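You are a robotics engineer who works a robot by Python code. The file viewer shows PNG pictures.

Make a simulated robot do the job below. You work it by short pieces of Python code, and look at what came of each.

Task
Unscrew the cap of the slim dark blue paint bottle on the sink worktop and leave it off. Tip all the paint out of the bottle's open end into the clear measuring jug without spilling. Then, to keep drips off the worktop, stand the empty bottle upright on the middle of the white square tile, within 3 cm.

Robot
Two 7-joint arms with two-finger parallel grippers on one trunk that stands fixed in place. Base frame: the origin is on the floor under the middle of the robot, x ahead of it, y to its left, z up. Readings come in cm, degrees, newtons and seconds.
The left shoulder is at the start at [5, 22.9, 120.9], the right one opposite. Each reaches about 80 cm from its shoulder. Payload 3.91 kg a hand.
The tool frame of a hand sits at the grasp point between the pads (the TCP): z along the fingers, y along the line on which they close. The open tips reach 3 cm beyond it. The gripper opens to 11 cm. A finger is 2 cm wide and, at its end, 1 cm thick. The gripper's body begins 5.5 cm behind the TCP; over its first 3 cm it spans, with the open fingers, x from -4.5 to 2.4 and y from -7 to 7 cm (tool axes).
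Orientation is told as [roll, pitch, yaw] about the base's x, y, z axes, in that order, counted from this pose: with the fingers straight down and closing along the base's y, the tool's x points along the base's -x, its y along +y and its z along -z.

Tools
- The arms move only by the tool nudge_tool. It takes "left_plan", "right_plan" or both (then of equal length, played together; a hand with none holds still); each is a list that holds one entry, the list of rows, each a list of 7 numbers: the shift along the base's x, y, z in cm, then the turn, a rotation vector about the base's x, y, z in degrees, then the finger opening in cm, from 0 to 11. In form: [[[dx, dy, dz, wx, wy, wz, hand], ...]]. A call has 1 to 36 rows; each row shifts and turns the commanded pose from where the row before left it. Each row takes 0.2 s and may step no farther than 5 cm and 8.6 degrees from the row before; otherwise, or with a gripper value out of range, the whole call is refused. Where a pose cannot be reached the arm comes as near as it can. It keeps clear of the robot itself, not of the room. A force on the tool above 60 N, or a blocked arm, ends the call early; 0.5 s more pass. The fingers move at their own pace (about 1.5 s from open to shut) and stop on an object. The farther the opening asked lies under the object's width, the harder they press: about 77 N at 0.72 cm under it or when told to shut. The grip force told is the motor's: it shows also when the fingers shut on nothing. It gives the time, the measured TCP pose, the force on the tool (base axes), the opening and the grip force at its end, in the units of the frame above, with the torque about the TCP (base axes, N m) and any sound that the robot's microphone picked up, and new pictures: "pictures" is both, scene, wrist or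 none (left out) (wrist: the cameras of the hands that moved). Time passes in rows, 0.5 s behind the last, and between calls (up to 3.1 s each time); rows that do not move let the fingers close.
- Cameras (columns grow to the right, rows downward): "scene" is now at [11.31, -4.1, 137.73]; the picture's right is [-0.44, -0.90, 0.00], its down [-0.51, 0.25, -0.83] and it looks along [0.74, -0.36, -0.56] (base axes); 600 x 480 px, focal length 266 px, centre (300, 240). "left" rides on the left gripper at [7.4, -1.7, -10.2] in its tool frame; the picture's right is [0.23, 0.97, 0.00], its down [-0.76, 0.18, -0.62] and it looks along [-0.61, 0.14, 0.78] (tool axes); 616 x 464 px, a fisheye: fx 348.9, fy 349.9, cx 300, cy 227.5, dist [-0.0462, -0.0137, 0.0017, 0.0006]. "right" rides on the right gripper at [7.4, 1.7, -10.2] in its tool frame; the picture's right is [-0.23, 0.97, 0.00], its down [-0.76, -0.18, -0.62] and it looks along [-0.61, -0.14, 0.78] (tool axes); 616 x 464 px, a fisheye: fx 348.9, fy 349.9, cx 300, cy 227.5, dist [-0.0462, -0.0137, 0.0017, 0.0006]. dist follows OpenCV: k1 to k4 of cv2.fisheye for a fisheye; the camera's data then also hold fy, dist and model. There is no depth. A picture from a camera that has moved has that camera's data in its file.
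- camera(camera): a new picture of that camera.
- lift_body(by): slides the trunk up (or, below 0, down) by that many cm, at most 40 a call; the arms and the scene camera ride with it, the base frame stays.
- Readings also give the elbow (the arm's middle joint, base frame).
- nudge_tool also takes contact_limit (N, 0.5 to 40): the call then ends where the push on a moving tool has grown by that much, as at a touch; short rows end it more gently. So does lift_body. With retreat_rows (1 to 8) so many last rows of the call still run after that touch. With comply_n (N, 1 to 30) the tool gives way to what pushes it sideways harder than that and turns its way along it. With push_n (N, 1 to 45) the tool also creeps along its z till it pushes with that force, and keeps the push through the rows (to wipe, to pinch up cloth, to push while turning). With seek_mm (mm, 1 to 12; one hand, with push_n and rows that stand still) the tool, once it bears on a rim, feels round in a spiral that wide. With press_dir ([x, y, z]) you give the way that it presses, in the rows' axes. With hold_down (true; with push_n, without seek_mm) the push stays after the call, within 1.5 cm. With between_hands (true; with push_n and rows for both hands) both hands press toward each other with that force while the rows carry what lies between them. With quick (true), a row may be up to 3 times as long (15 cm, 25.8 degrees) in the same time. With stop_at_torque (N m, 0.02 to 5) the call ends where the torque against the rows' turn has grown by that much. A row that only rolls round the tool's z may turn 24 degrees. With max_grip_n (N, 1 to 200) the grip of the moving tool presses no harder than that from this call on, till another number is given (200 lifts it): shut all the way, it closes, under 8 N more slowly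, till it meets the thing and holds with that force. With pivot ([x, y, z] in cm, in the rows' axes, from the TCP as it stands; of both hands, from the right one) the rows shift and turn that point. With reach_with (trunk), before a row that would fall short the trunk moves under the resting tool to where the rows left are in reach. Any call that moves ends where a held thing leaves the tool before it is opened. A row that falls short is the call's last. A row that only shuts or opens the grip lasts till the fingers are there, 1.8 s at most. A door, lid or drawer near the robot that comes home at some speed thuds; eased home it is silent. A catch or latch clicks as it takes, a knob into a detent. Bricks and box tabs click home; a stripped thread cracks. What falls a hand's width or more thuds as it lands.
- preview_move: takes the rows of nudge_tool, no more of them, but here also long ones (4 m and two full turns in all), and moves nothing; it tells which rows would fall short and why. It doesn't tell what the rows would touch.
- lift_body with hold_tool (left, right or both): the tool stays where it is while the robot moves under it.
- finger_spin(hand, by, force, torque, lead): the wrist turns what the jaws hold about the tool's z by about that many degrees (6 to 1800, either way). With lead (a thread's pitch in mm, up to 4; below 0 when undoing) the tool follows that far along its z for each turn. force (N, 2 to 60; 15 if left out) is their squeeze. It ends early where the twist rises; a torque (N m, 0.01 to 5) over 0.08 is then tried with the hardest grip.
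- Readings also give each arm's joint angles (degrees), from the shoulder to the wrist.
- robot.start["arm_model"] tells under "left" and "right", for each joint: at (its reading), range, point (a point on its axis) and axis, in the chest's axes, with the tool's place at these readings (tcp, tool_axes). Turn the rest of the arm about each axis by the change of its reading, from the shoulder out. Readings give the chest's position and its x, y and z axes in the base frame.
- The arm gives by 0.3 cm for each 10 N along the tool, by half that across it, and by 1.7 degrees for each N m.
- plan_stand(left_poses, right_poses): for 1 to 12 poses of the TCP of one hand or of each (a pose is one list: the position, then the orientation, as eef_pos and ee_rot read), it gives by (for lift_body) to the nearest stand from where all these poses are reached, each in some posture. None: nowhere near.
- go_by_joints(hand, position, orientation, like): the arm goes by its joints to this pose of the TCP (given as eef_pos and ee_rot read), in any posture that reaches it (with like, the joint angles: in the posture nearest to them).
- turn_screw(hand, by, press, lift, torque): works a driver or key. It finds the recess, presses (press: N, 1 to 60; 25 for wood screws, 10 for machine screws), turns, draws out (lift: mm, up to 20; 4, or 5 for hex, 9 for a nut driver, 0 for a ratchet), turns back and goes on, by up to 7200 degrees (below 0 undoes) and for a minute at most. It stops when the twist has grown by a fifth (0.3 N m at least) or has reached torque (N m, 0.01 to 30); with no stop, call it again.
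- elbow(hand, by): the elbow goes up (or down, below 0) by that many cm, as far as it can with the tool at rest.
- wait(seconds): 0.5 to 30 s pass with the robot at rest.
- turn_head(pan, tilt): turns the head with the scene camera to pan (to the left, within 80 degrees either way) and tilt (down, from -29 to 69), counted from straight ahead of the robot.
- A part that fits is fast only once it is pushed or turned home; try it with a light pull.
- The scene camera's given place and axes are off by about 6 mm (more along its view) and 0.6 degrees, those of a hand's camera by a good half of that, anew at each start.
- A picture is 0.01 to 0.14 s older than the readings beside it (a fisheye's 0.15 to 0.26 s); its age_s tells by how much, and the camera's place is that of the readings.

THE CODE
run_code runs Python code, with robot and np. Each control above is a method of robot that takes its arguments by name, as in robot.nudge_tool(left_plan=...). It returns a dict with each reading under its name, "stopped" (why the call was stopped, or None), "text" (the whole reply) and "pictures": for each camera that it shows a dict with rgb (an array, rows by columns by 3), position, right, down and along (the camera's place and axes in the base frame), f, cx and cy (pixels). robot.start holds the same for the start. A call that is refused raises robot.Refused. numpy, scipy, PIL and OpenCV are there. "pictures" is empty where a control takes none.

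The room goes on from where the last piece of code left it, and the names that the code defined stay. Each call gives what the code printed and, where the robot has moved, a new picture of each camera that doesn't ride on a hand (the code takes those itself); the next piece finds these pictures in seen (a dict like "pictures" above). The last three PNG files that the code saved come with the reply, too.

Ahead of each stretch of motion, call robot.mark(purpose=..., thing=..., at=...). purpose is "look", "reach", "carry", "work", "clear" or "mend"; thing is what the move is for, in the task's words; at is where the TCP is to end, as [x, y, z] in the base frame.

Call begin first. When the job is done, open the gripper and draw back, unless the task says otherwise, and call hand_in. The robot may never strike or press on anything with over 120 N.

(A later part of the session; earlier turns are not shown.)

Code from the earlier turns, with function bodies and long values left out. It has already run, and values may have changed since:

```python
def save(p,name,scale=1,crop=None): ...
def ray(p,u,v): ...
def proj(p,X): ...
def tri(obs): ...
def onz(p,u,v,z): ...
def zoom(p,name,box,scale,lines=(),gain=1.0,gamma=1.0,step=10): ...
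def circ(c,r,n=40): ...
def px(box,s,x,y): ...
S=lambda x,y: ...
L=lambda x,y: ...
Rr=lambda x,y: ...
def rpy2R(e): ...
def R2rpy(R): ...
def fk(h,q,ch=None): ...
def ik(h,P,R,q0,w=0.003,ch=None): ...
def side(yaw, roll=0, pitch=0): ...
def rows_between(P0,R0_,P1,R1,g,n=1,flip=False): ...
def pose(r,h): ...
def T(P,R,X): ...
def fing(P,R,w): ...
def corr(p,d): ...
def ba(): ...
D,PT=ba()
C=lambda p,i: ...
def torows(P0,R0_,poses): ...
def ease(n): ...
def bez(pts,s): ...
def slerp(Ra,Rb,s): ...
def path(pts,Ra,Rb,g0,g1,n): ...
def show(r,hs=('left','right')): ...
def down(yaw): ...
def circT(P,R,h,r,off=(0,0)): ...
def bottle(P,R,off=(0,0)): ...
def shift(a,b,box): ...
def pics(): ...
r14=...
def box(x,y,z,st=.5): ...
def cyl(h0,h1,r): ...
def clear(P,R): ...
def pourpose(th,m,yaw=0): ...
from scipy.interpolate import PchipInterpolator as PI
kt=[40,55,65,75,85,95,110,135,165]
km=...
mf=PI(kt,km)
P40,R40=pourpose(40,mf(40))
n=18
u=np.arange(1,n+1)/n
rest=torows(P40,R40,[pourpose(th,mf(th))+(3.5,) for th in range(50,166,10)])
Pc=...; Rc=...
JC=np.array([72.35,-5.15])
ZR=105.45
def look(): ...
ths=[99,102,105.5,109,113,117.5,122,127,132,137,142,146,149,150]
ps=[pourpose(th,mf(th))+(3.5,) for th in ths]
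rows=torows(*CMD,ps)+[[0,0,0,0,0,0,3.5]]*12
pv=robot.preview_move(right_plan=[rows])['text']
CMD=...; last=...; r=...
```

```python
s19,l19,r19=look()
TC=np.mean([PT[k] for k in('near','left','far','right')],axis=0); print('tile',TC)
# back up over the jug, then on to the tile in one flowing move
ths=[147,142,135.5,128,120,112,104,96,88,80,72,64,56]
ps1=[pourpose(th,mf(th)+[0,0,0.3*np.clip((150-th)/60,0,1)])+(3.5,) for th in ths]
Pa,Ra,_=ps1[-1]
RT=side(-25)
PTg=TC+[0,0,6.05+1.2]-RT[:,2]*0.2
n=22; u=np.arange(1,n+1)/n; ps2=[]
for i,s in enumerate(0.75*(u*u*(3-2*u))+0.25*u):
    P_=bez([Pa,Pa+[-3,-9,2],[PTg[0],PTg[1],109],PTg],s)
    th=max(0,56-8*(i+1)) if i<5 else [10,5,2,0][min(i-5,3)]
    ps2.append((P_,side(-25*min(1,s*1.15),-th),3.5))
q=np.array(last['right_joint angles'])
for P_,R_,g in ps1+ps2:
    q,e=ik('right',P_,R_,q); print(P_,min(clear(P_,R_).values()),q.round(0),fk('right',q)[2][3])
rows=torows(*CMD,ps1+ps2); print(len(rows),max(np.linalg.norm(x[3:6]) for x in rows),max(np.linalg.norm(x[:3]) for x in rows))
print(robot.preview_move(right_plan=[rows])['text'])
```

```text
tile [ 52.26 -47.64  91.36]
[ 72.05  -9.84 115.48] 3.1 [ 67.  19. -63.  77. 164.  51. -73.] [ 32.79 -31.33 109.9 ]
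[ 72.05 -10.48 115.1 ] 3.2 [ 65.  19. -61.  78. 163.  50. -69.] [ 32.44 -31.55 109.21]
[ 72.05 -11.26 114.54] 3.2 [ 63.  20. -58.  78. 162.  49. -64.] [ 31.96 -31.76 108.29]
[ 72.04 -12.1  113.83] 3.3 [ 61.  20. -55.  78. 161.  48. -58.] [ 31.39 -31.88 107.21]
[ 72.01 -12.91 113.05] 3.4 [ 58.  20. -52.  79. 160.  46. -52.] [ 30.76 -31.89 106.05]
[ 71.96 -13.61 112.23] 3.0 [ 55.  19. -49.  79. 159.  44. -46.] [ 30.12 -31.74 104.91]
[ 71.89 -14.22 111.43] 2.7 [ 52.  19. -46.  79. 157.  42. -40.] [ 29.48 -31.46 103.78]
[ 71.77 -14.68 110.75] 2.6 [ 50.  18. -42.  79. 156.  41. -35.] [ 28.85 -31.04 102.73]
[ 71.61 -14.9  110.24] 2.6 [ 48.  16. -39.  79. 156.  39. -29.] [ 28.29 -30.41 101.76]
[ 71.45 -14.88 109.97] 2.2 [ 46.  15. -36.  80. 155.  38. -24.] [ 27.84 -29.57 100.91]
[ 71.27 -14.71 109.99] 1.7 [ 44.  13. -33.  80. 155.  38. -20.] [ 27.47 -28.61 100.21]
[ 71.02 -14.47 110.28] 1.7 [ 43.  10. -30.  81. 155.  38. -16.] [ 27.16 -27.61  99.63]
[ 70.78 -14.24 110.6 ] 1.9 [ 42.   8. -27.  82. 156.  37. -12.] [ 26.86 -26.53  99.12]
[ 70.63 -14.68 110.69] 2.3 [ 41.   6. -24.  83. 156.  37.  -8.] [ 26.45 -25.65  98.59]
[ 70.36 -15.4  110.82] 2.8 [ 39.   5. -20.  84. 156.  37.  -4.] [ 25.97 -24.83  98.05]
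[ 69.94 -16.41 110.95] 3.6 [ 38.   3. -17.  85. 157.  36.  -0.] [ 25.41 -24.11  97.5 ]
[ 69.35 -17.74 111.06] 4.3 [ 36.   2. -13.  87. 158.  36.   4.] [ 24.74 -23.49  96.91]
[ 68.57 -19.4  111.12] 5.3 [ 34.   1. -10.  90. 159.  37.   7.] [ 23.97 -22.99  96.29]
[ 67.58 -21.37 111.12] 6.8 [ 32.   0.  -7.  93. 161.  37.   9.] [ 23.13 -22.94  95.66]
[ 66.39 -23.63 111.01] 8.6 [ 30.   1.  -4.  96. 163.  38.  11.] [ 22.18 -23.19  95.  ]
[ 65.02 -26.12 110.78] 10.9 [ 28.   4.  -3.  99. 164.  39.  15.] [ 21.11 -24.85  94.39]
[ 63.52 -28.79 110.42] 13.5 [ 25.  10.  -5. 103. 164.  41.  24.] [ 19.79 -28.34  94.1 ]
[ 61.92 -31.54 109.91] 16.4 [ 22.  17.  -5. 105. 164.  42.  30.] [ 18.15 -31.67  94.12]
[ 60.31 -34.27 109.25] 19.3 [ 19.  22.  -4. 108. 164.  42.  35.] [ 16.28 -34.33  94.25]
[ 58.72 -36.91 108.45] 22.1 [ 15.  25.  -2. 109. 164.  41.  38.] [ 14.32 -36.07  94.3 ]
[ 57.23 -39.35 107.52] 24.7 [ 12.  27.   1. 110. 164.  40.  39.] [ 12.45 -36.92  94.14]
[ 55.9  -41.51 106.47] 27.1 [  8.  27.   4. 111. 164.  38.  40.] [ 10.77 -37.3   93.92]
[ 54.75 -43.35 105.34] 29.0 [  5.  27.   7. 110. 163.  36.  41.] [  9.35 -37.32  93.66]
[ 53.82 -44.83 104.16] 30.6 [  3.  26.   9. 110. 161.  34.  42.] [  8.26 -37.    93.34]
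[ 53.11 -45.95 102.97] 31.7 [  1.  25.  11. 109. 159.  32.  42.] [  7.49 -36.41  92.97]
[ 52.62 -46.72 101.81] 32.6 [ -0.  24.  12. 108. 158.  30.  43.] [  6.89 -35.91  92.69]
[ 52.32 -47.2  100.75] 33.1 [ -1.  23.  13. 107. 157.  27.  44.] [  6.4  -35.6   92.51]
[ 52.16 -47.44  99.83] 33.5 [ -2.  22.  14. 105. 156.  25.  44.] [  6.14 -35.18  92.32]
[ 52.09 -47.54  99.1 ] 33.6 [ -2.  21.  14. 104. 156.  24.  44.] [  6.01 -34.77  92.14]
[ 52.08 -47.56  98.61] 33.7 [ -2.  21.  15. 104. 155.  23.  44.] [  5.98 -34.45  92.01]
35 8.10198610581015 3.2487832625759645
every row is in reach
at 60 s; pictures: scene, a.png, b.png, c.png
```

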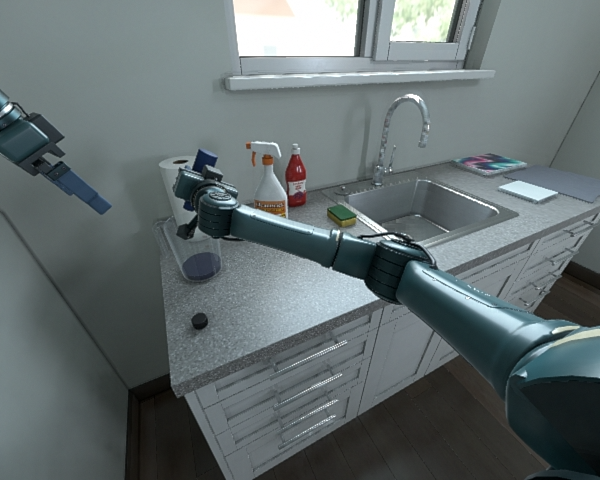

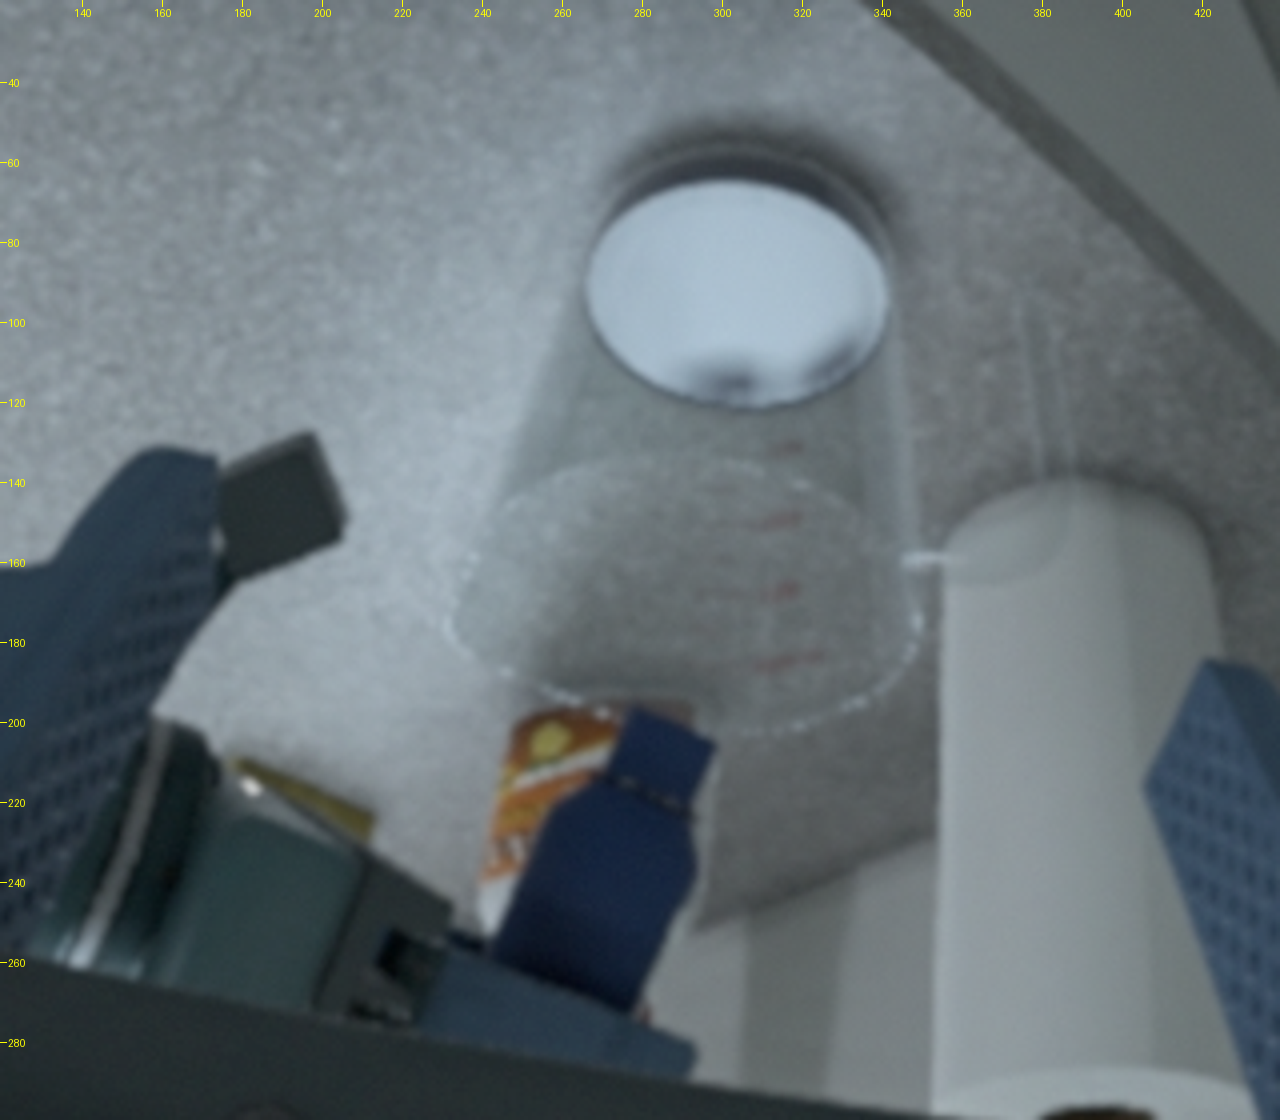

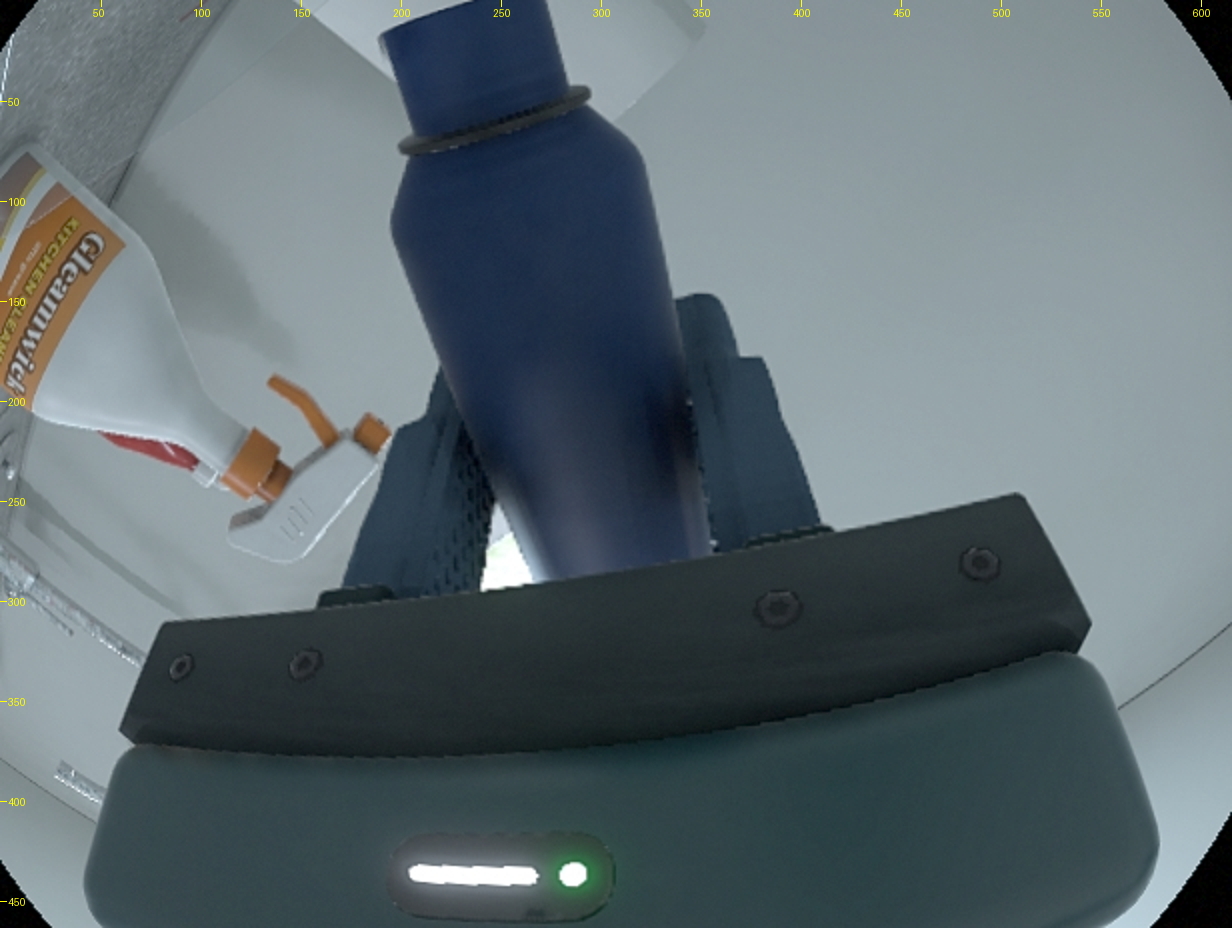

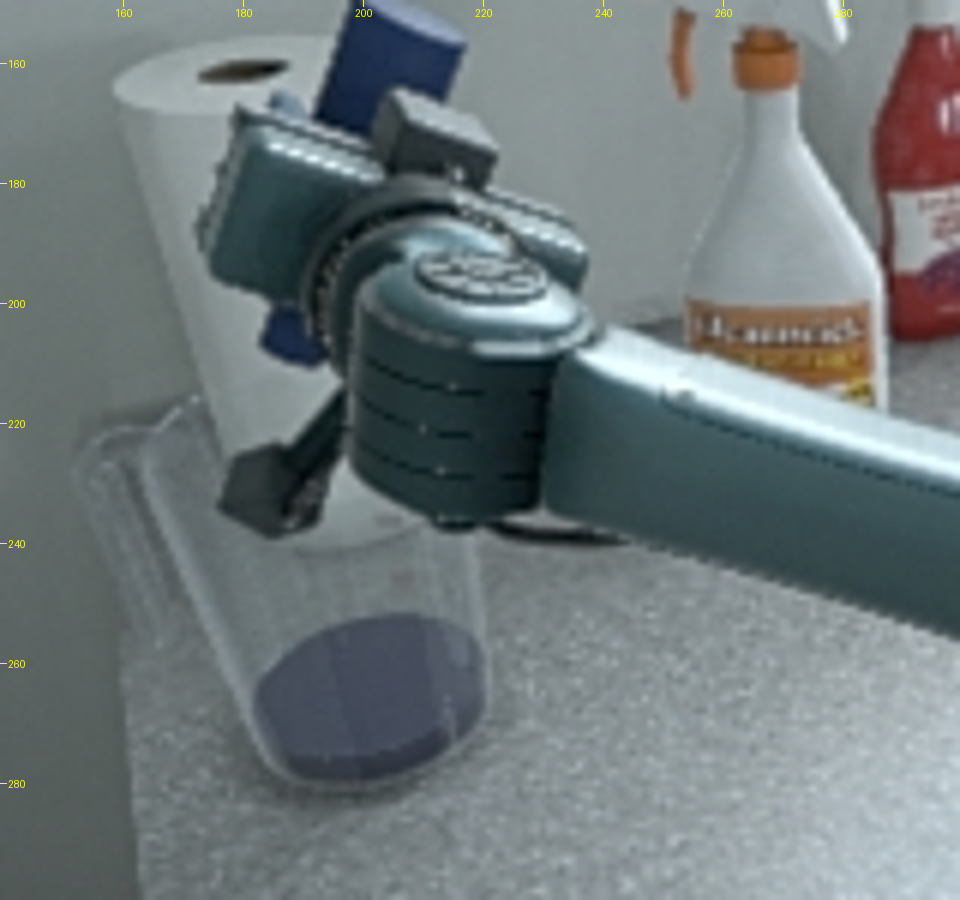

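```python
robot.mark(purpose='carry',thing='empty paint bottle onto the white square tile',at=[float(PTg[0]),float(PTg[1]),97.4])
r=robot.nudge_tool(right_plan=[rows]); last=r; CMD=ps2[-1][:2]; show(r,['right'])
s20,l20,r20=pics()
Pc,Rc=pose(last,'right')
tl=[np.array([PT[k] for k in('near','left','far','right','near')]),TC[None]]
zoom(s20,'a.png',(310,190,450,330),7,tl+bottle(Pc,Rc,(0,.2))[2:],gamma=.8,step=20)
zoom(r20,'b.png',(0,0,616,464),2,tl,gamma=.8,step=50)
print(shift(r14,r20,(200,0,300,100)))
```

```text
stopped: None
t: 67.8
right_eef_pos: [51.97, -47.61, 98.6]
right_ee_rot: [118.0, 89.7, -87.0]
right_contact_force: [-0.8, -0.2, -0.1]
right_wrist_torque: [0.01, 0.0, 0.0]
right_gripper_width: 3.98
right_gripper_force: 42.2
right_joint angles: [-3.1, 24.9, 11.6, 103.5, 148.9, 24.4, 54.1]
right_elbow: [5.61, -35.9, 93.29]
right joints allow a turn about the tool's z of: [140.0, -290.0]
chest position: [0.01, -0.05, 121.03]
((0.003997252379704719, 0.0364521999217331), 0.524797866153717)
at 69 s; pictures: scene, a.png, b.png
```

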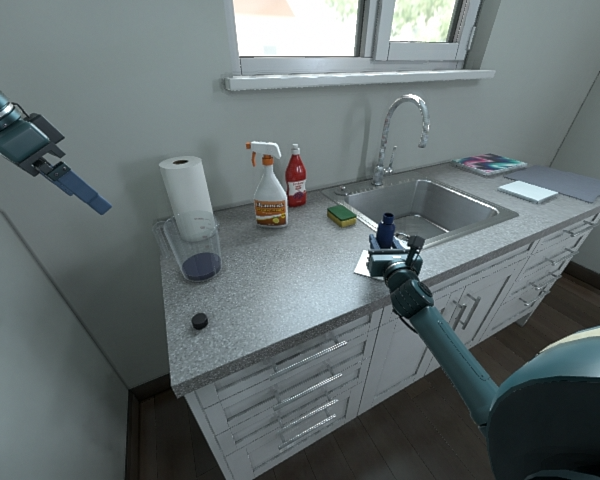

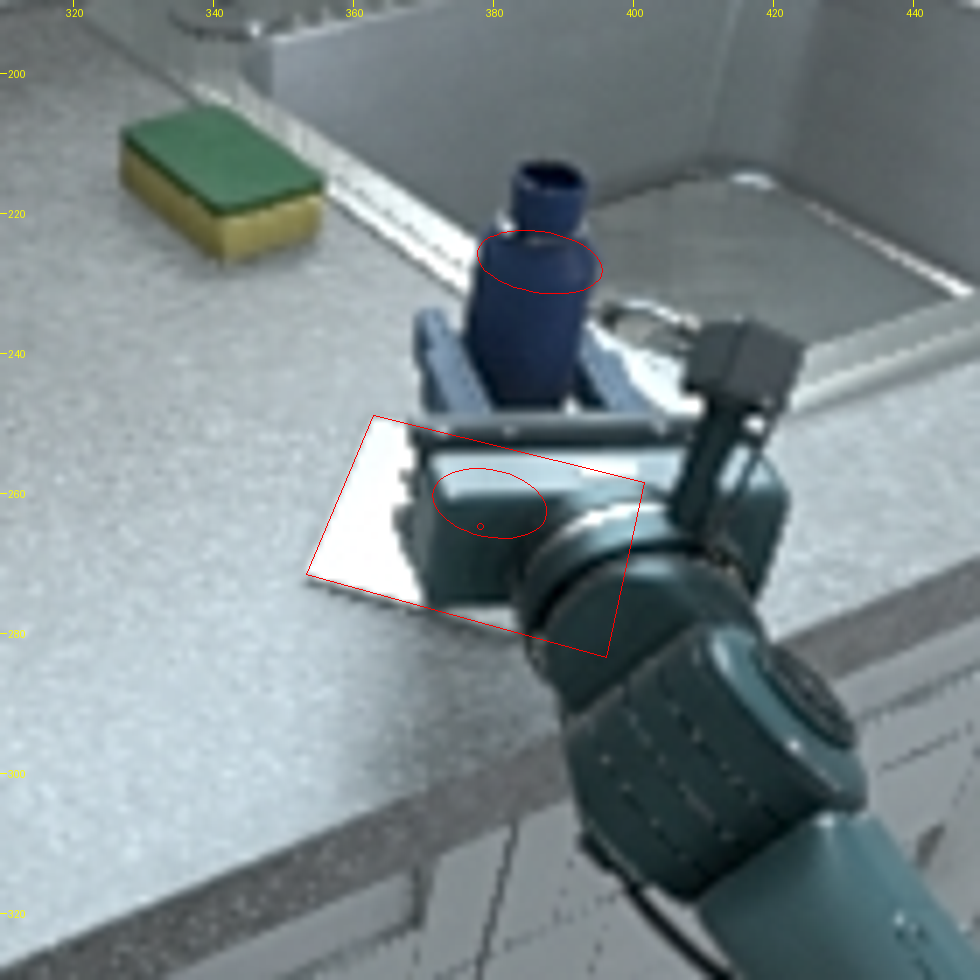

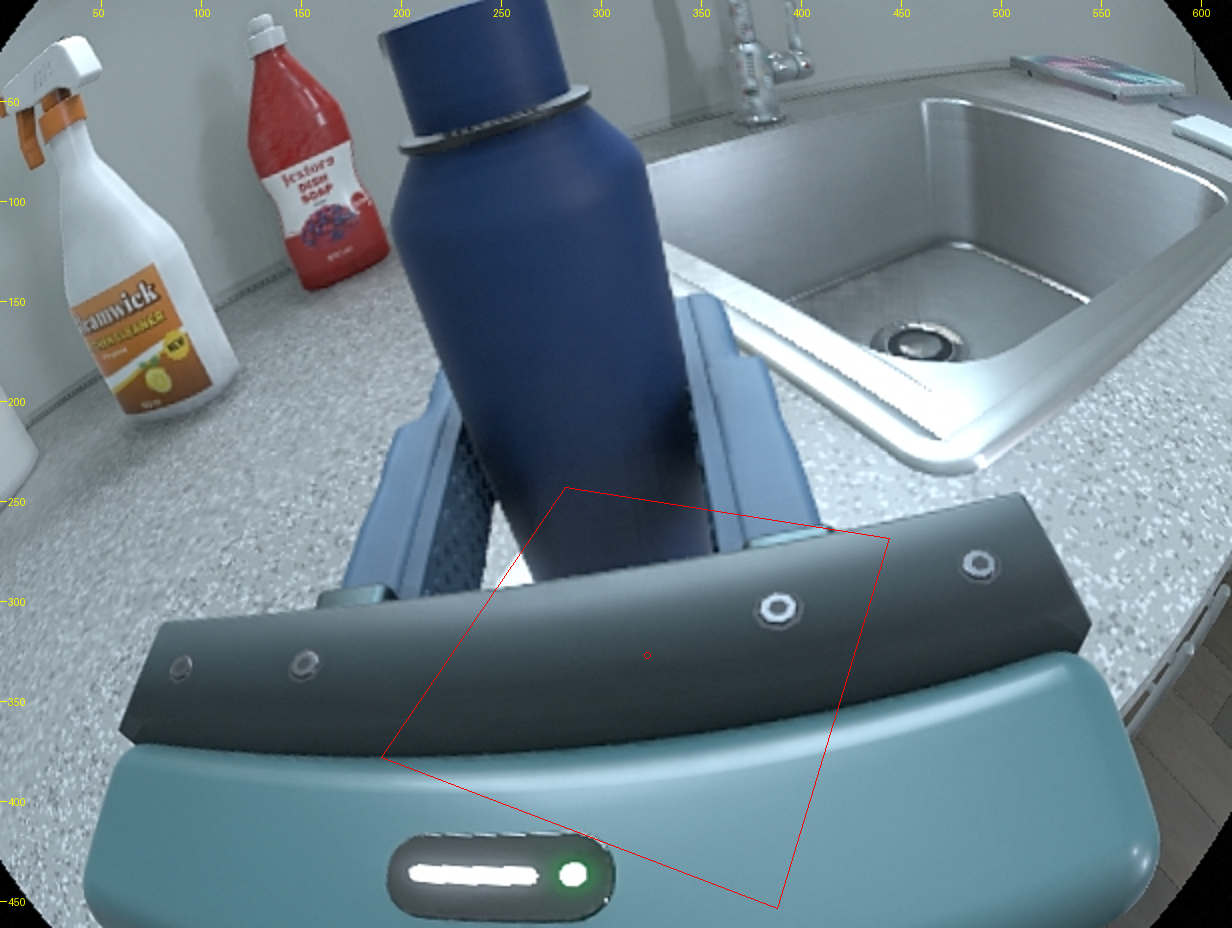

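```python
r=robot.nudge_tool(right_plan=[[[0,0,-d,0,0,0,3.5] for d in (0.4,0.35,0.25,0.15,0.15,0.15,0.15,0.15)]],contact_limit=3); last=r; show(r,['right'])
```

```text
stopped: stopped in row 7 (right hand): the force on the tool changed by as much as was asked; the commanded pose now lies on the row's line, as far along as the tool got
t: 70.6
right_eef_pos: [52.09, -47.52, 97.44]
right_ee_rot: [111.5, 89.6, -93.6]
right_contact_force: [0.0, -1.0, 1.3]
right_wrist_torque: [0.04, 0.03, -0.02]
right_gripper_width: 3.98
right_gripper_force: 42.7
right_joint angles: [-3.0, 23.0, 12.2, 101.9, 146.8, 22.3, 54.6]
right_elbow: [5.69, -35.12, 92.73]
right joints allow a turn about the tool's z of: [140.0, -290.0]
chest position: [0.0, -0.04, 121.02]
stopped in row 7 (right hand): the force on the tool changed by as much as was asked; the commanded pose now lies on the row's line, as far along as the tool got
at 71 s; pictures: scene
```

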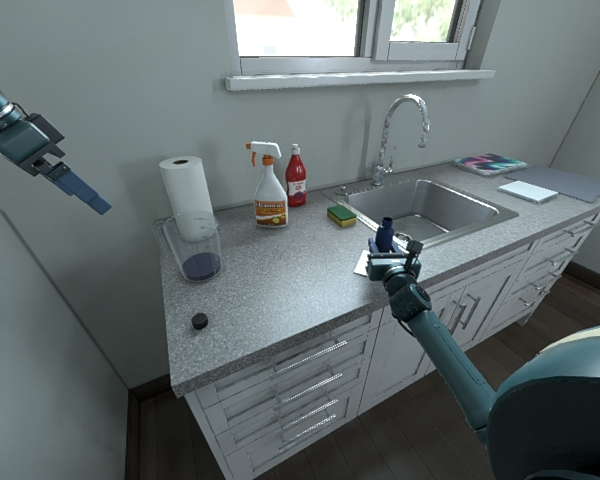

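```python
Pc,Rc=pose(last,'right'); z=side(-25)[:,2]
Tg=Pc-z*12.5+[0,0,1.5]
ps=[(Pc,Rc,4.6),(Pc,Rc,7.5)]+[(bez([Pc,Pc-z*7,Tg],s),Rc,7.5) for s in ease(8)]
rows=torows(Pc,Rc,ps)
pv=robot.preview_move(right_plan=[rows])['text']; print(pv)
if pv.startswith('every'):
    robot.mark(purpose='clear',thing='empty paint bottle',at=Tg.tolist())
    r=robot.nudge_tool(right_plan=[rows]); last=r; show(r)
    s21,l21,r21=pics()
    ls=[circ(TC+[0,0,13.95],1.2),circ(TC+[0,0,.2],2.05),circ(TC,3)]
    zoom(s21,'a.png',(140,140,440,350),4,gamma=.9,step=20)
    zoom(r21,'b.png',(0,0,616,464),2,tl+ls,gamma=.8,step=50)
    zoom(l21,'c.png',(0,0,616,464),2,gamma=.8,step=50)
```

```text
every row is in reach
stopped: None
t: 74.0
left_eef_pos: [62.04, 10.01, 120.97]
left_ee_rot: [0.1, -23.9, -61.9]
left_contact_force: [-0.6, 0.5, -0.7]
left_wrist_torque: [-0.01, 0.02, 0.0]
left_gripper_width: 11.0
left_gripper_force: 0.0
left_joint angles: [118.9, 17.0, -115.9, 52.1, -45.7, 74.5, 147.0]
left_elbow: [31.93, 30.3, 134.72]
right_eef_pos: [40.71, -42.34, 99.03]
right_ee_rot: [-107.8, 89.8, 47.2]
right_contact_force: [-0.2, 1.2, -0.1]
right_wrist_torque: [0.03, 0.04, 0.01]
right_gripper_width: 7.49
right_gripper_force: 0.0
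right_joint angles: [-25.1, 15.3, 16.5, 126.7, 143.7, 25.5, 55.0]
right_elbow: [-5.73, -31.31, 93.3]
right joints allow a turn about the tool's z of: [140.0, -290.0]
chest position: [0.01, -0.05, 121.03]
at 74 s; pictures: scene, a.png, b.png, c.png
```

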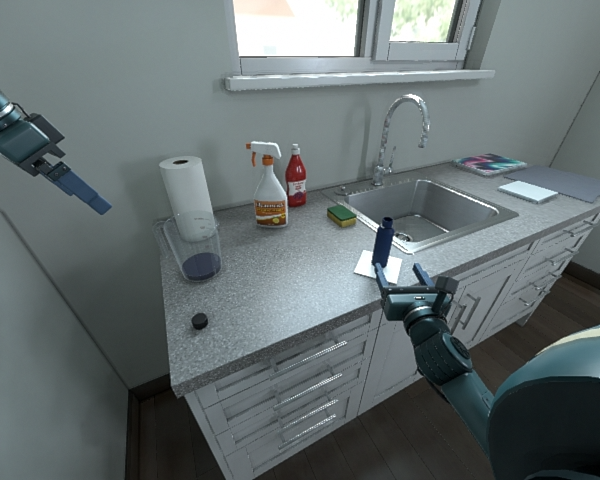

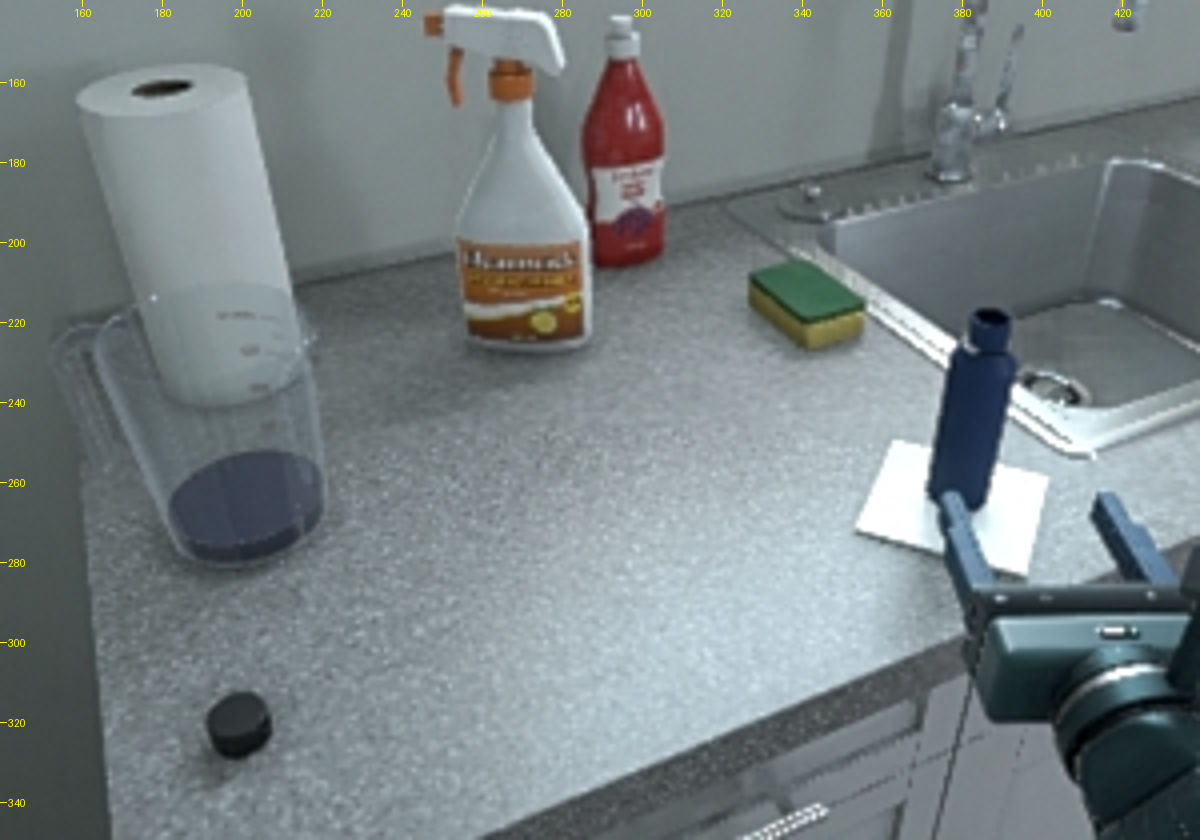

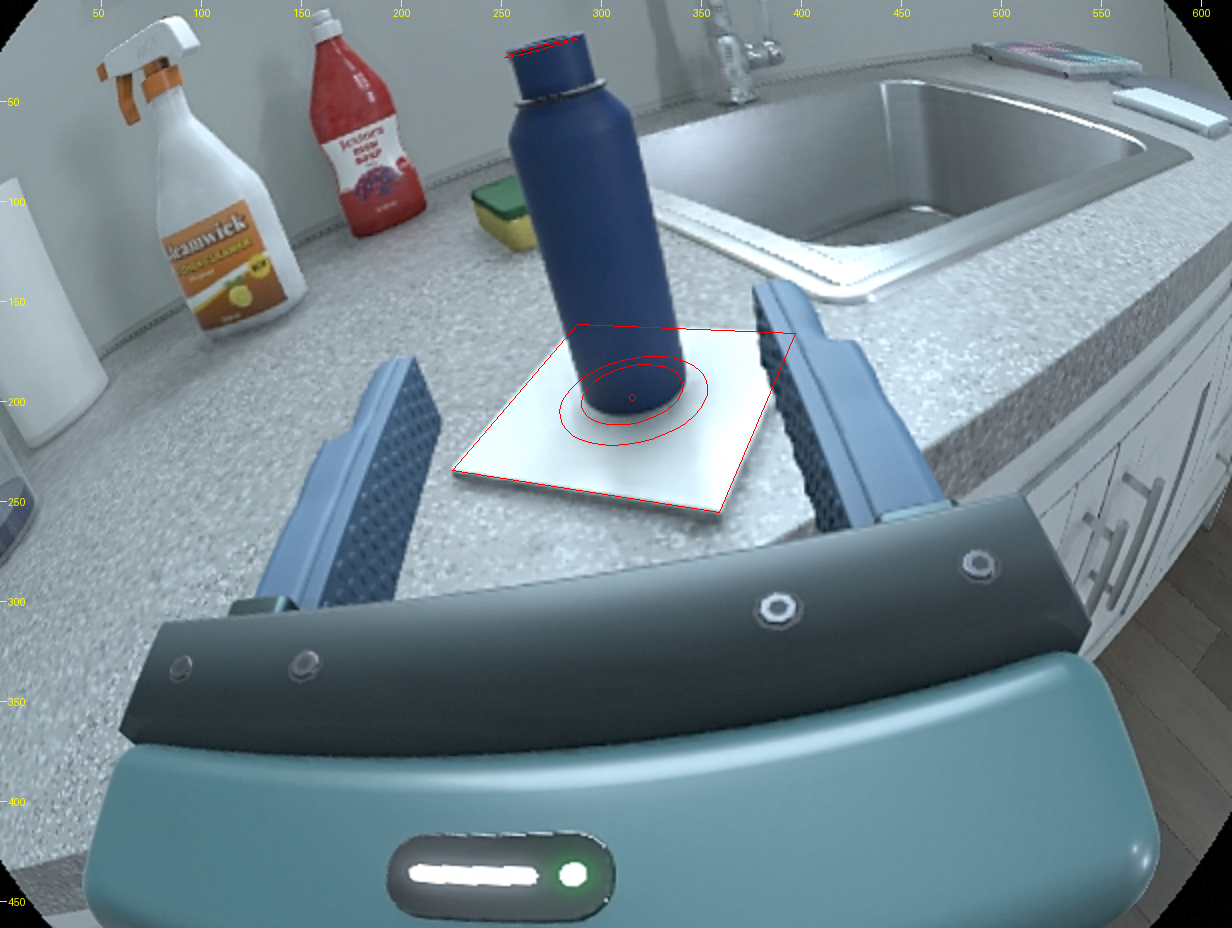

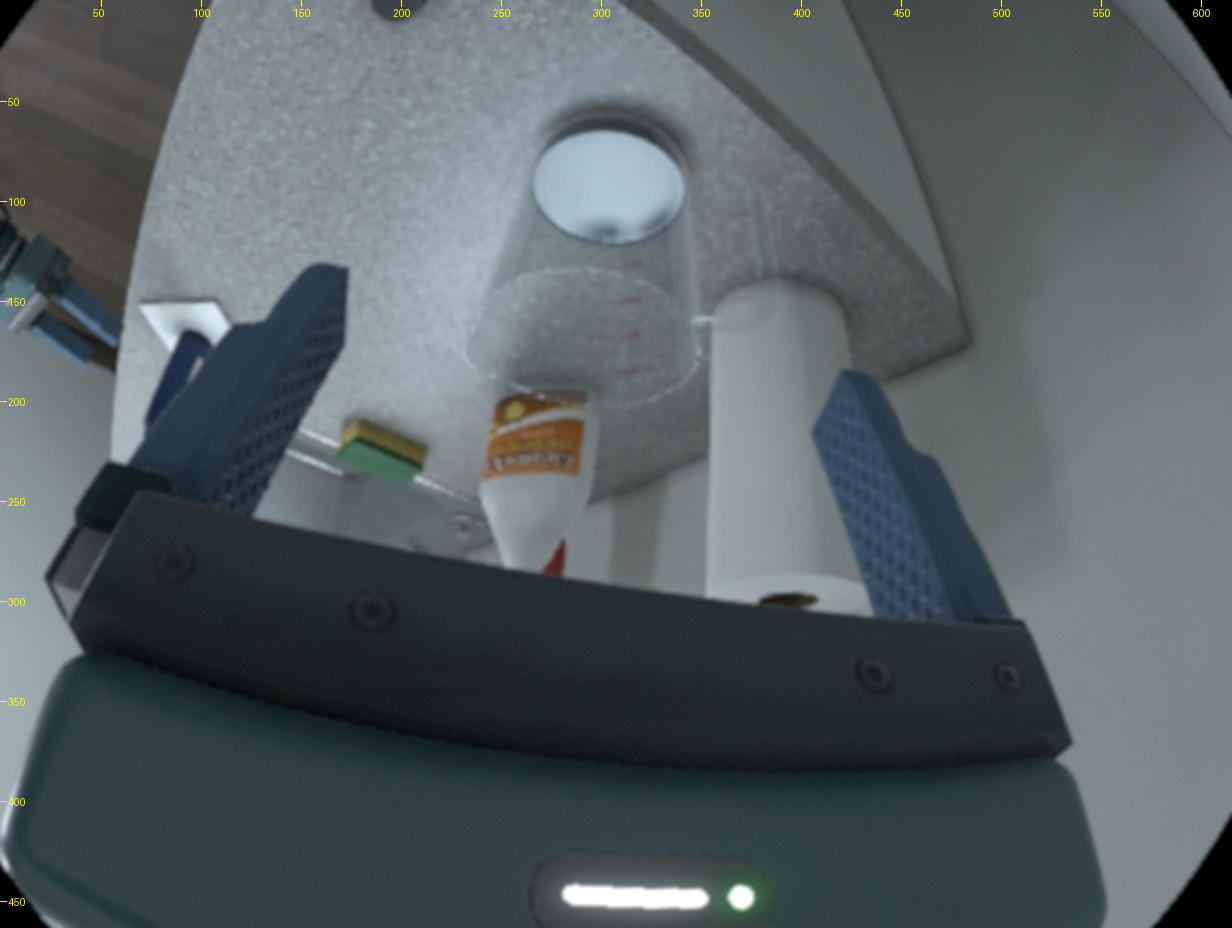

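Request:
hand_in()

```text
Handed in.
```

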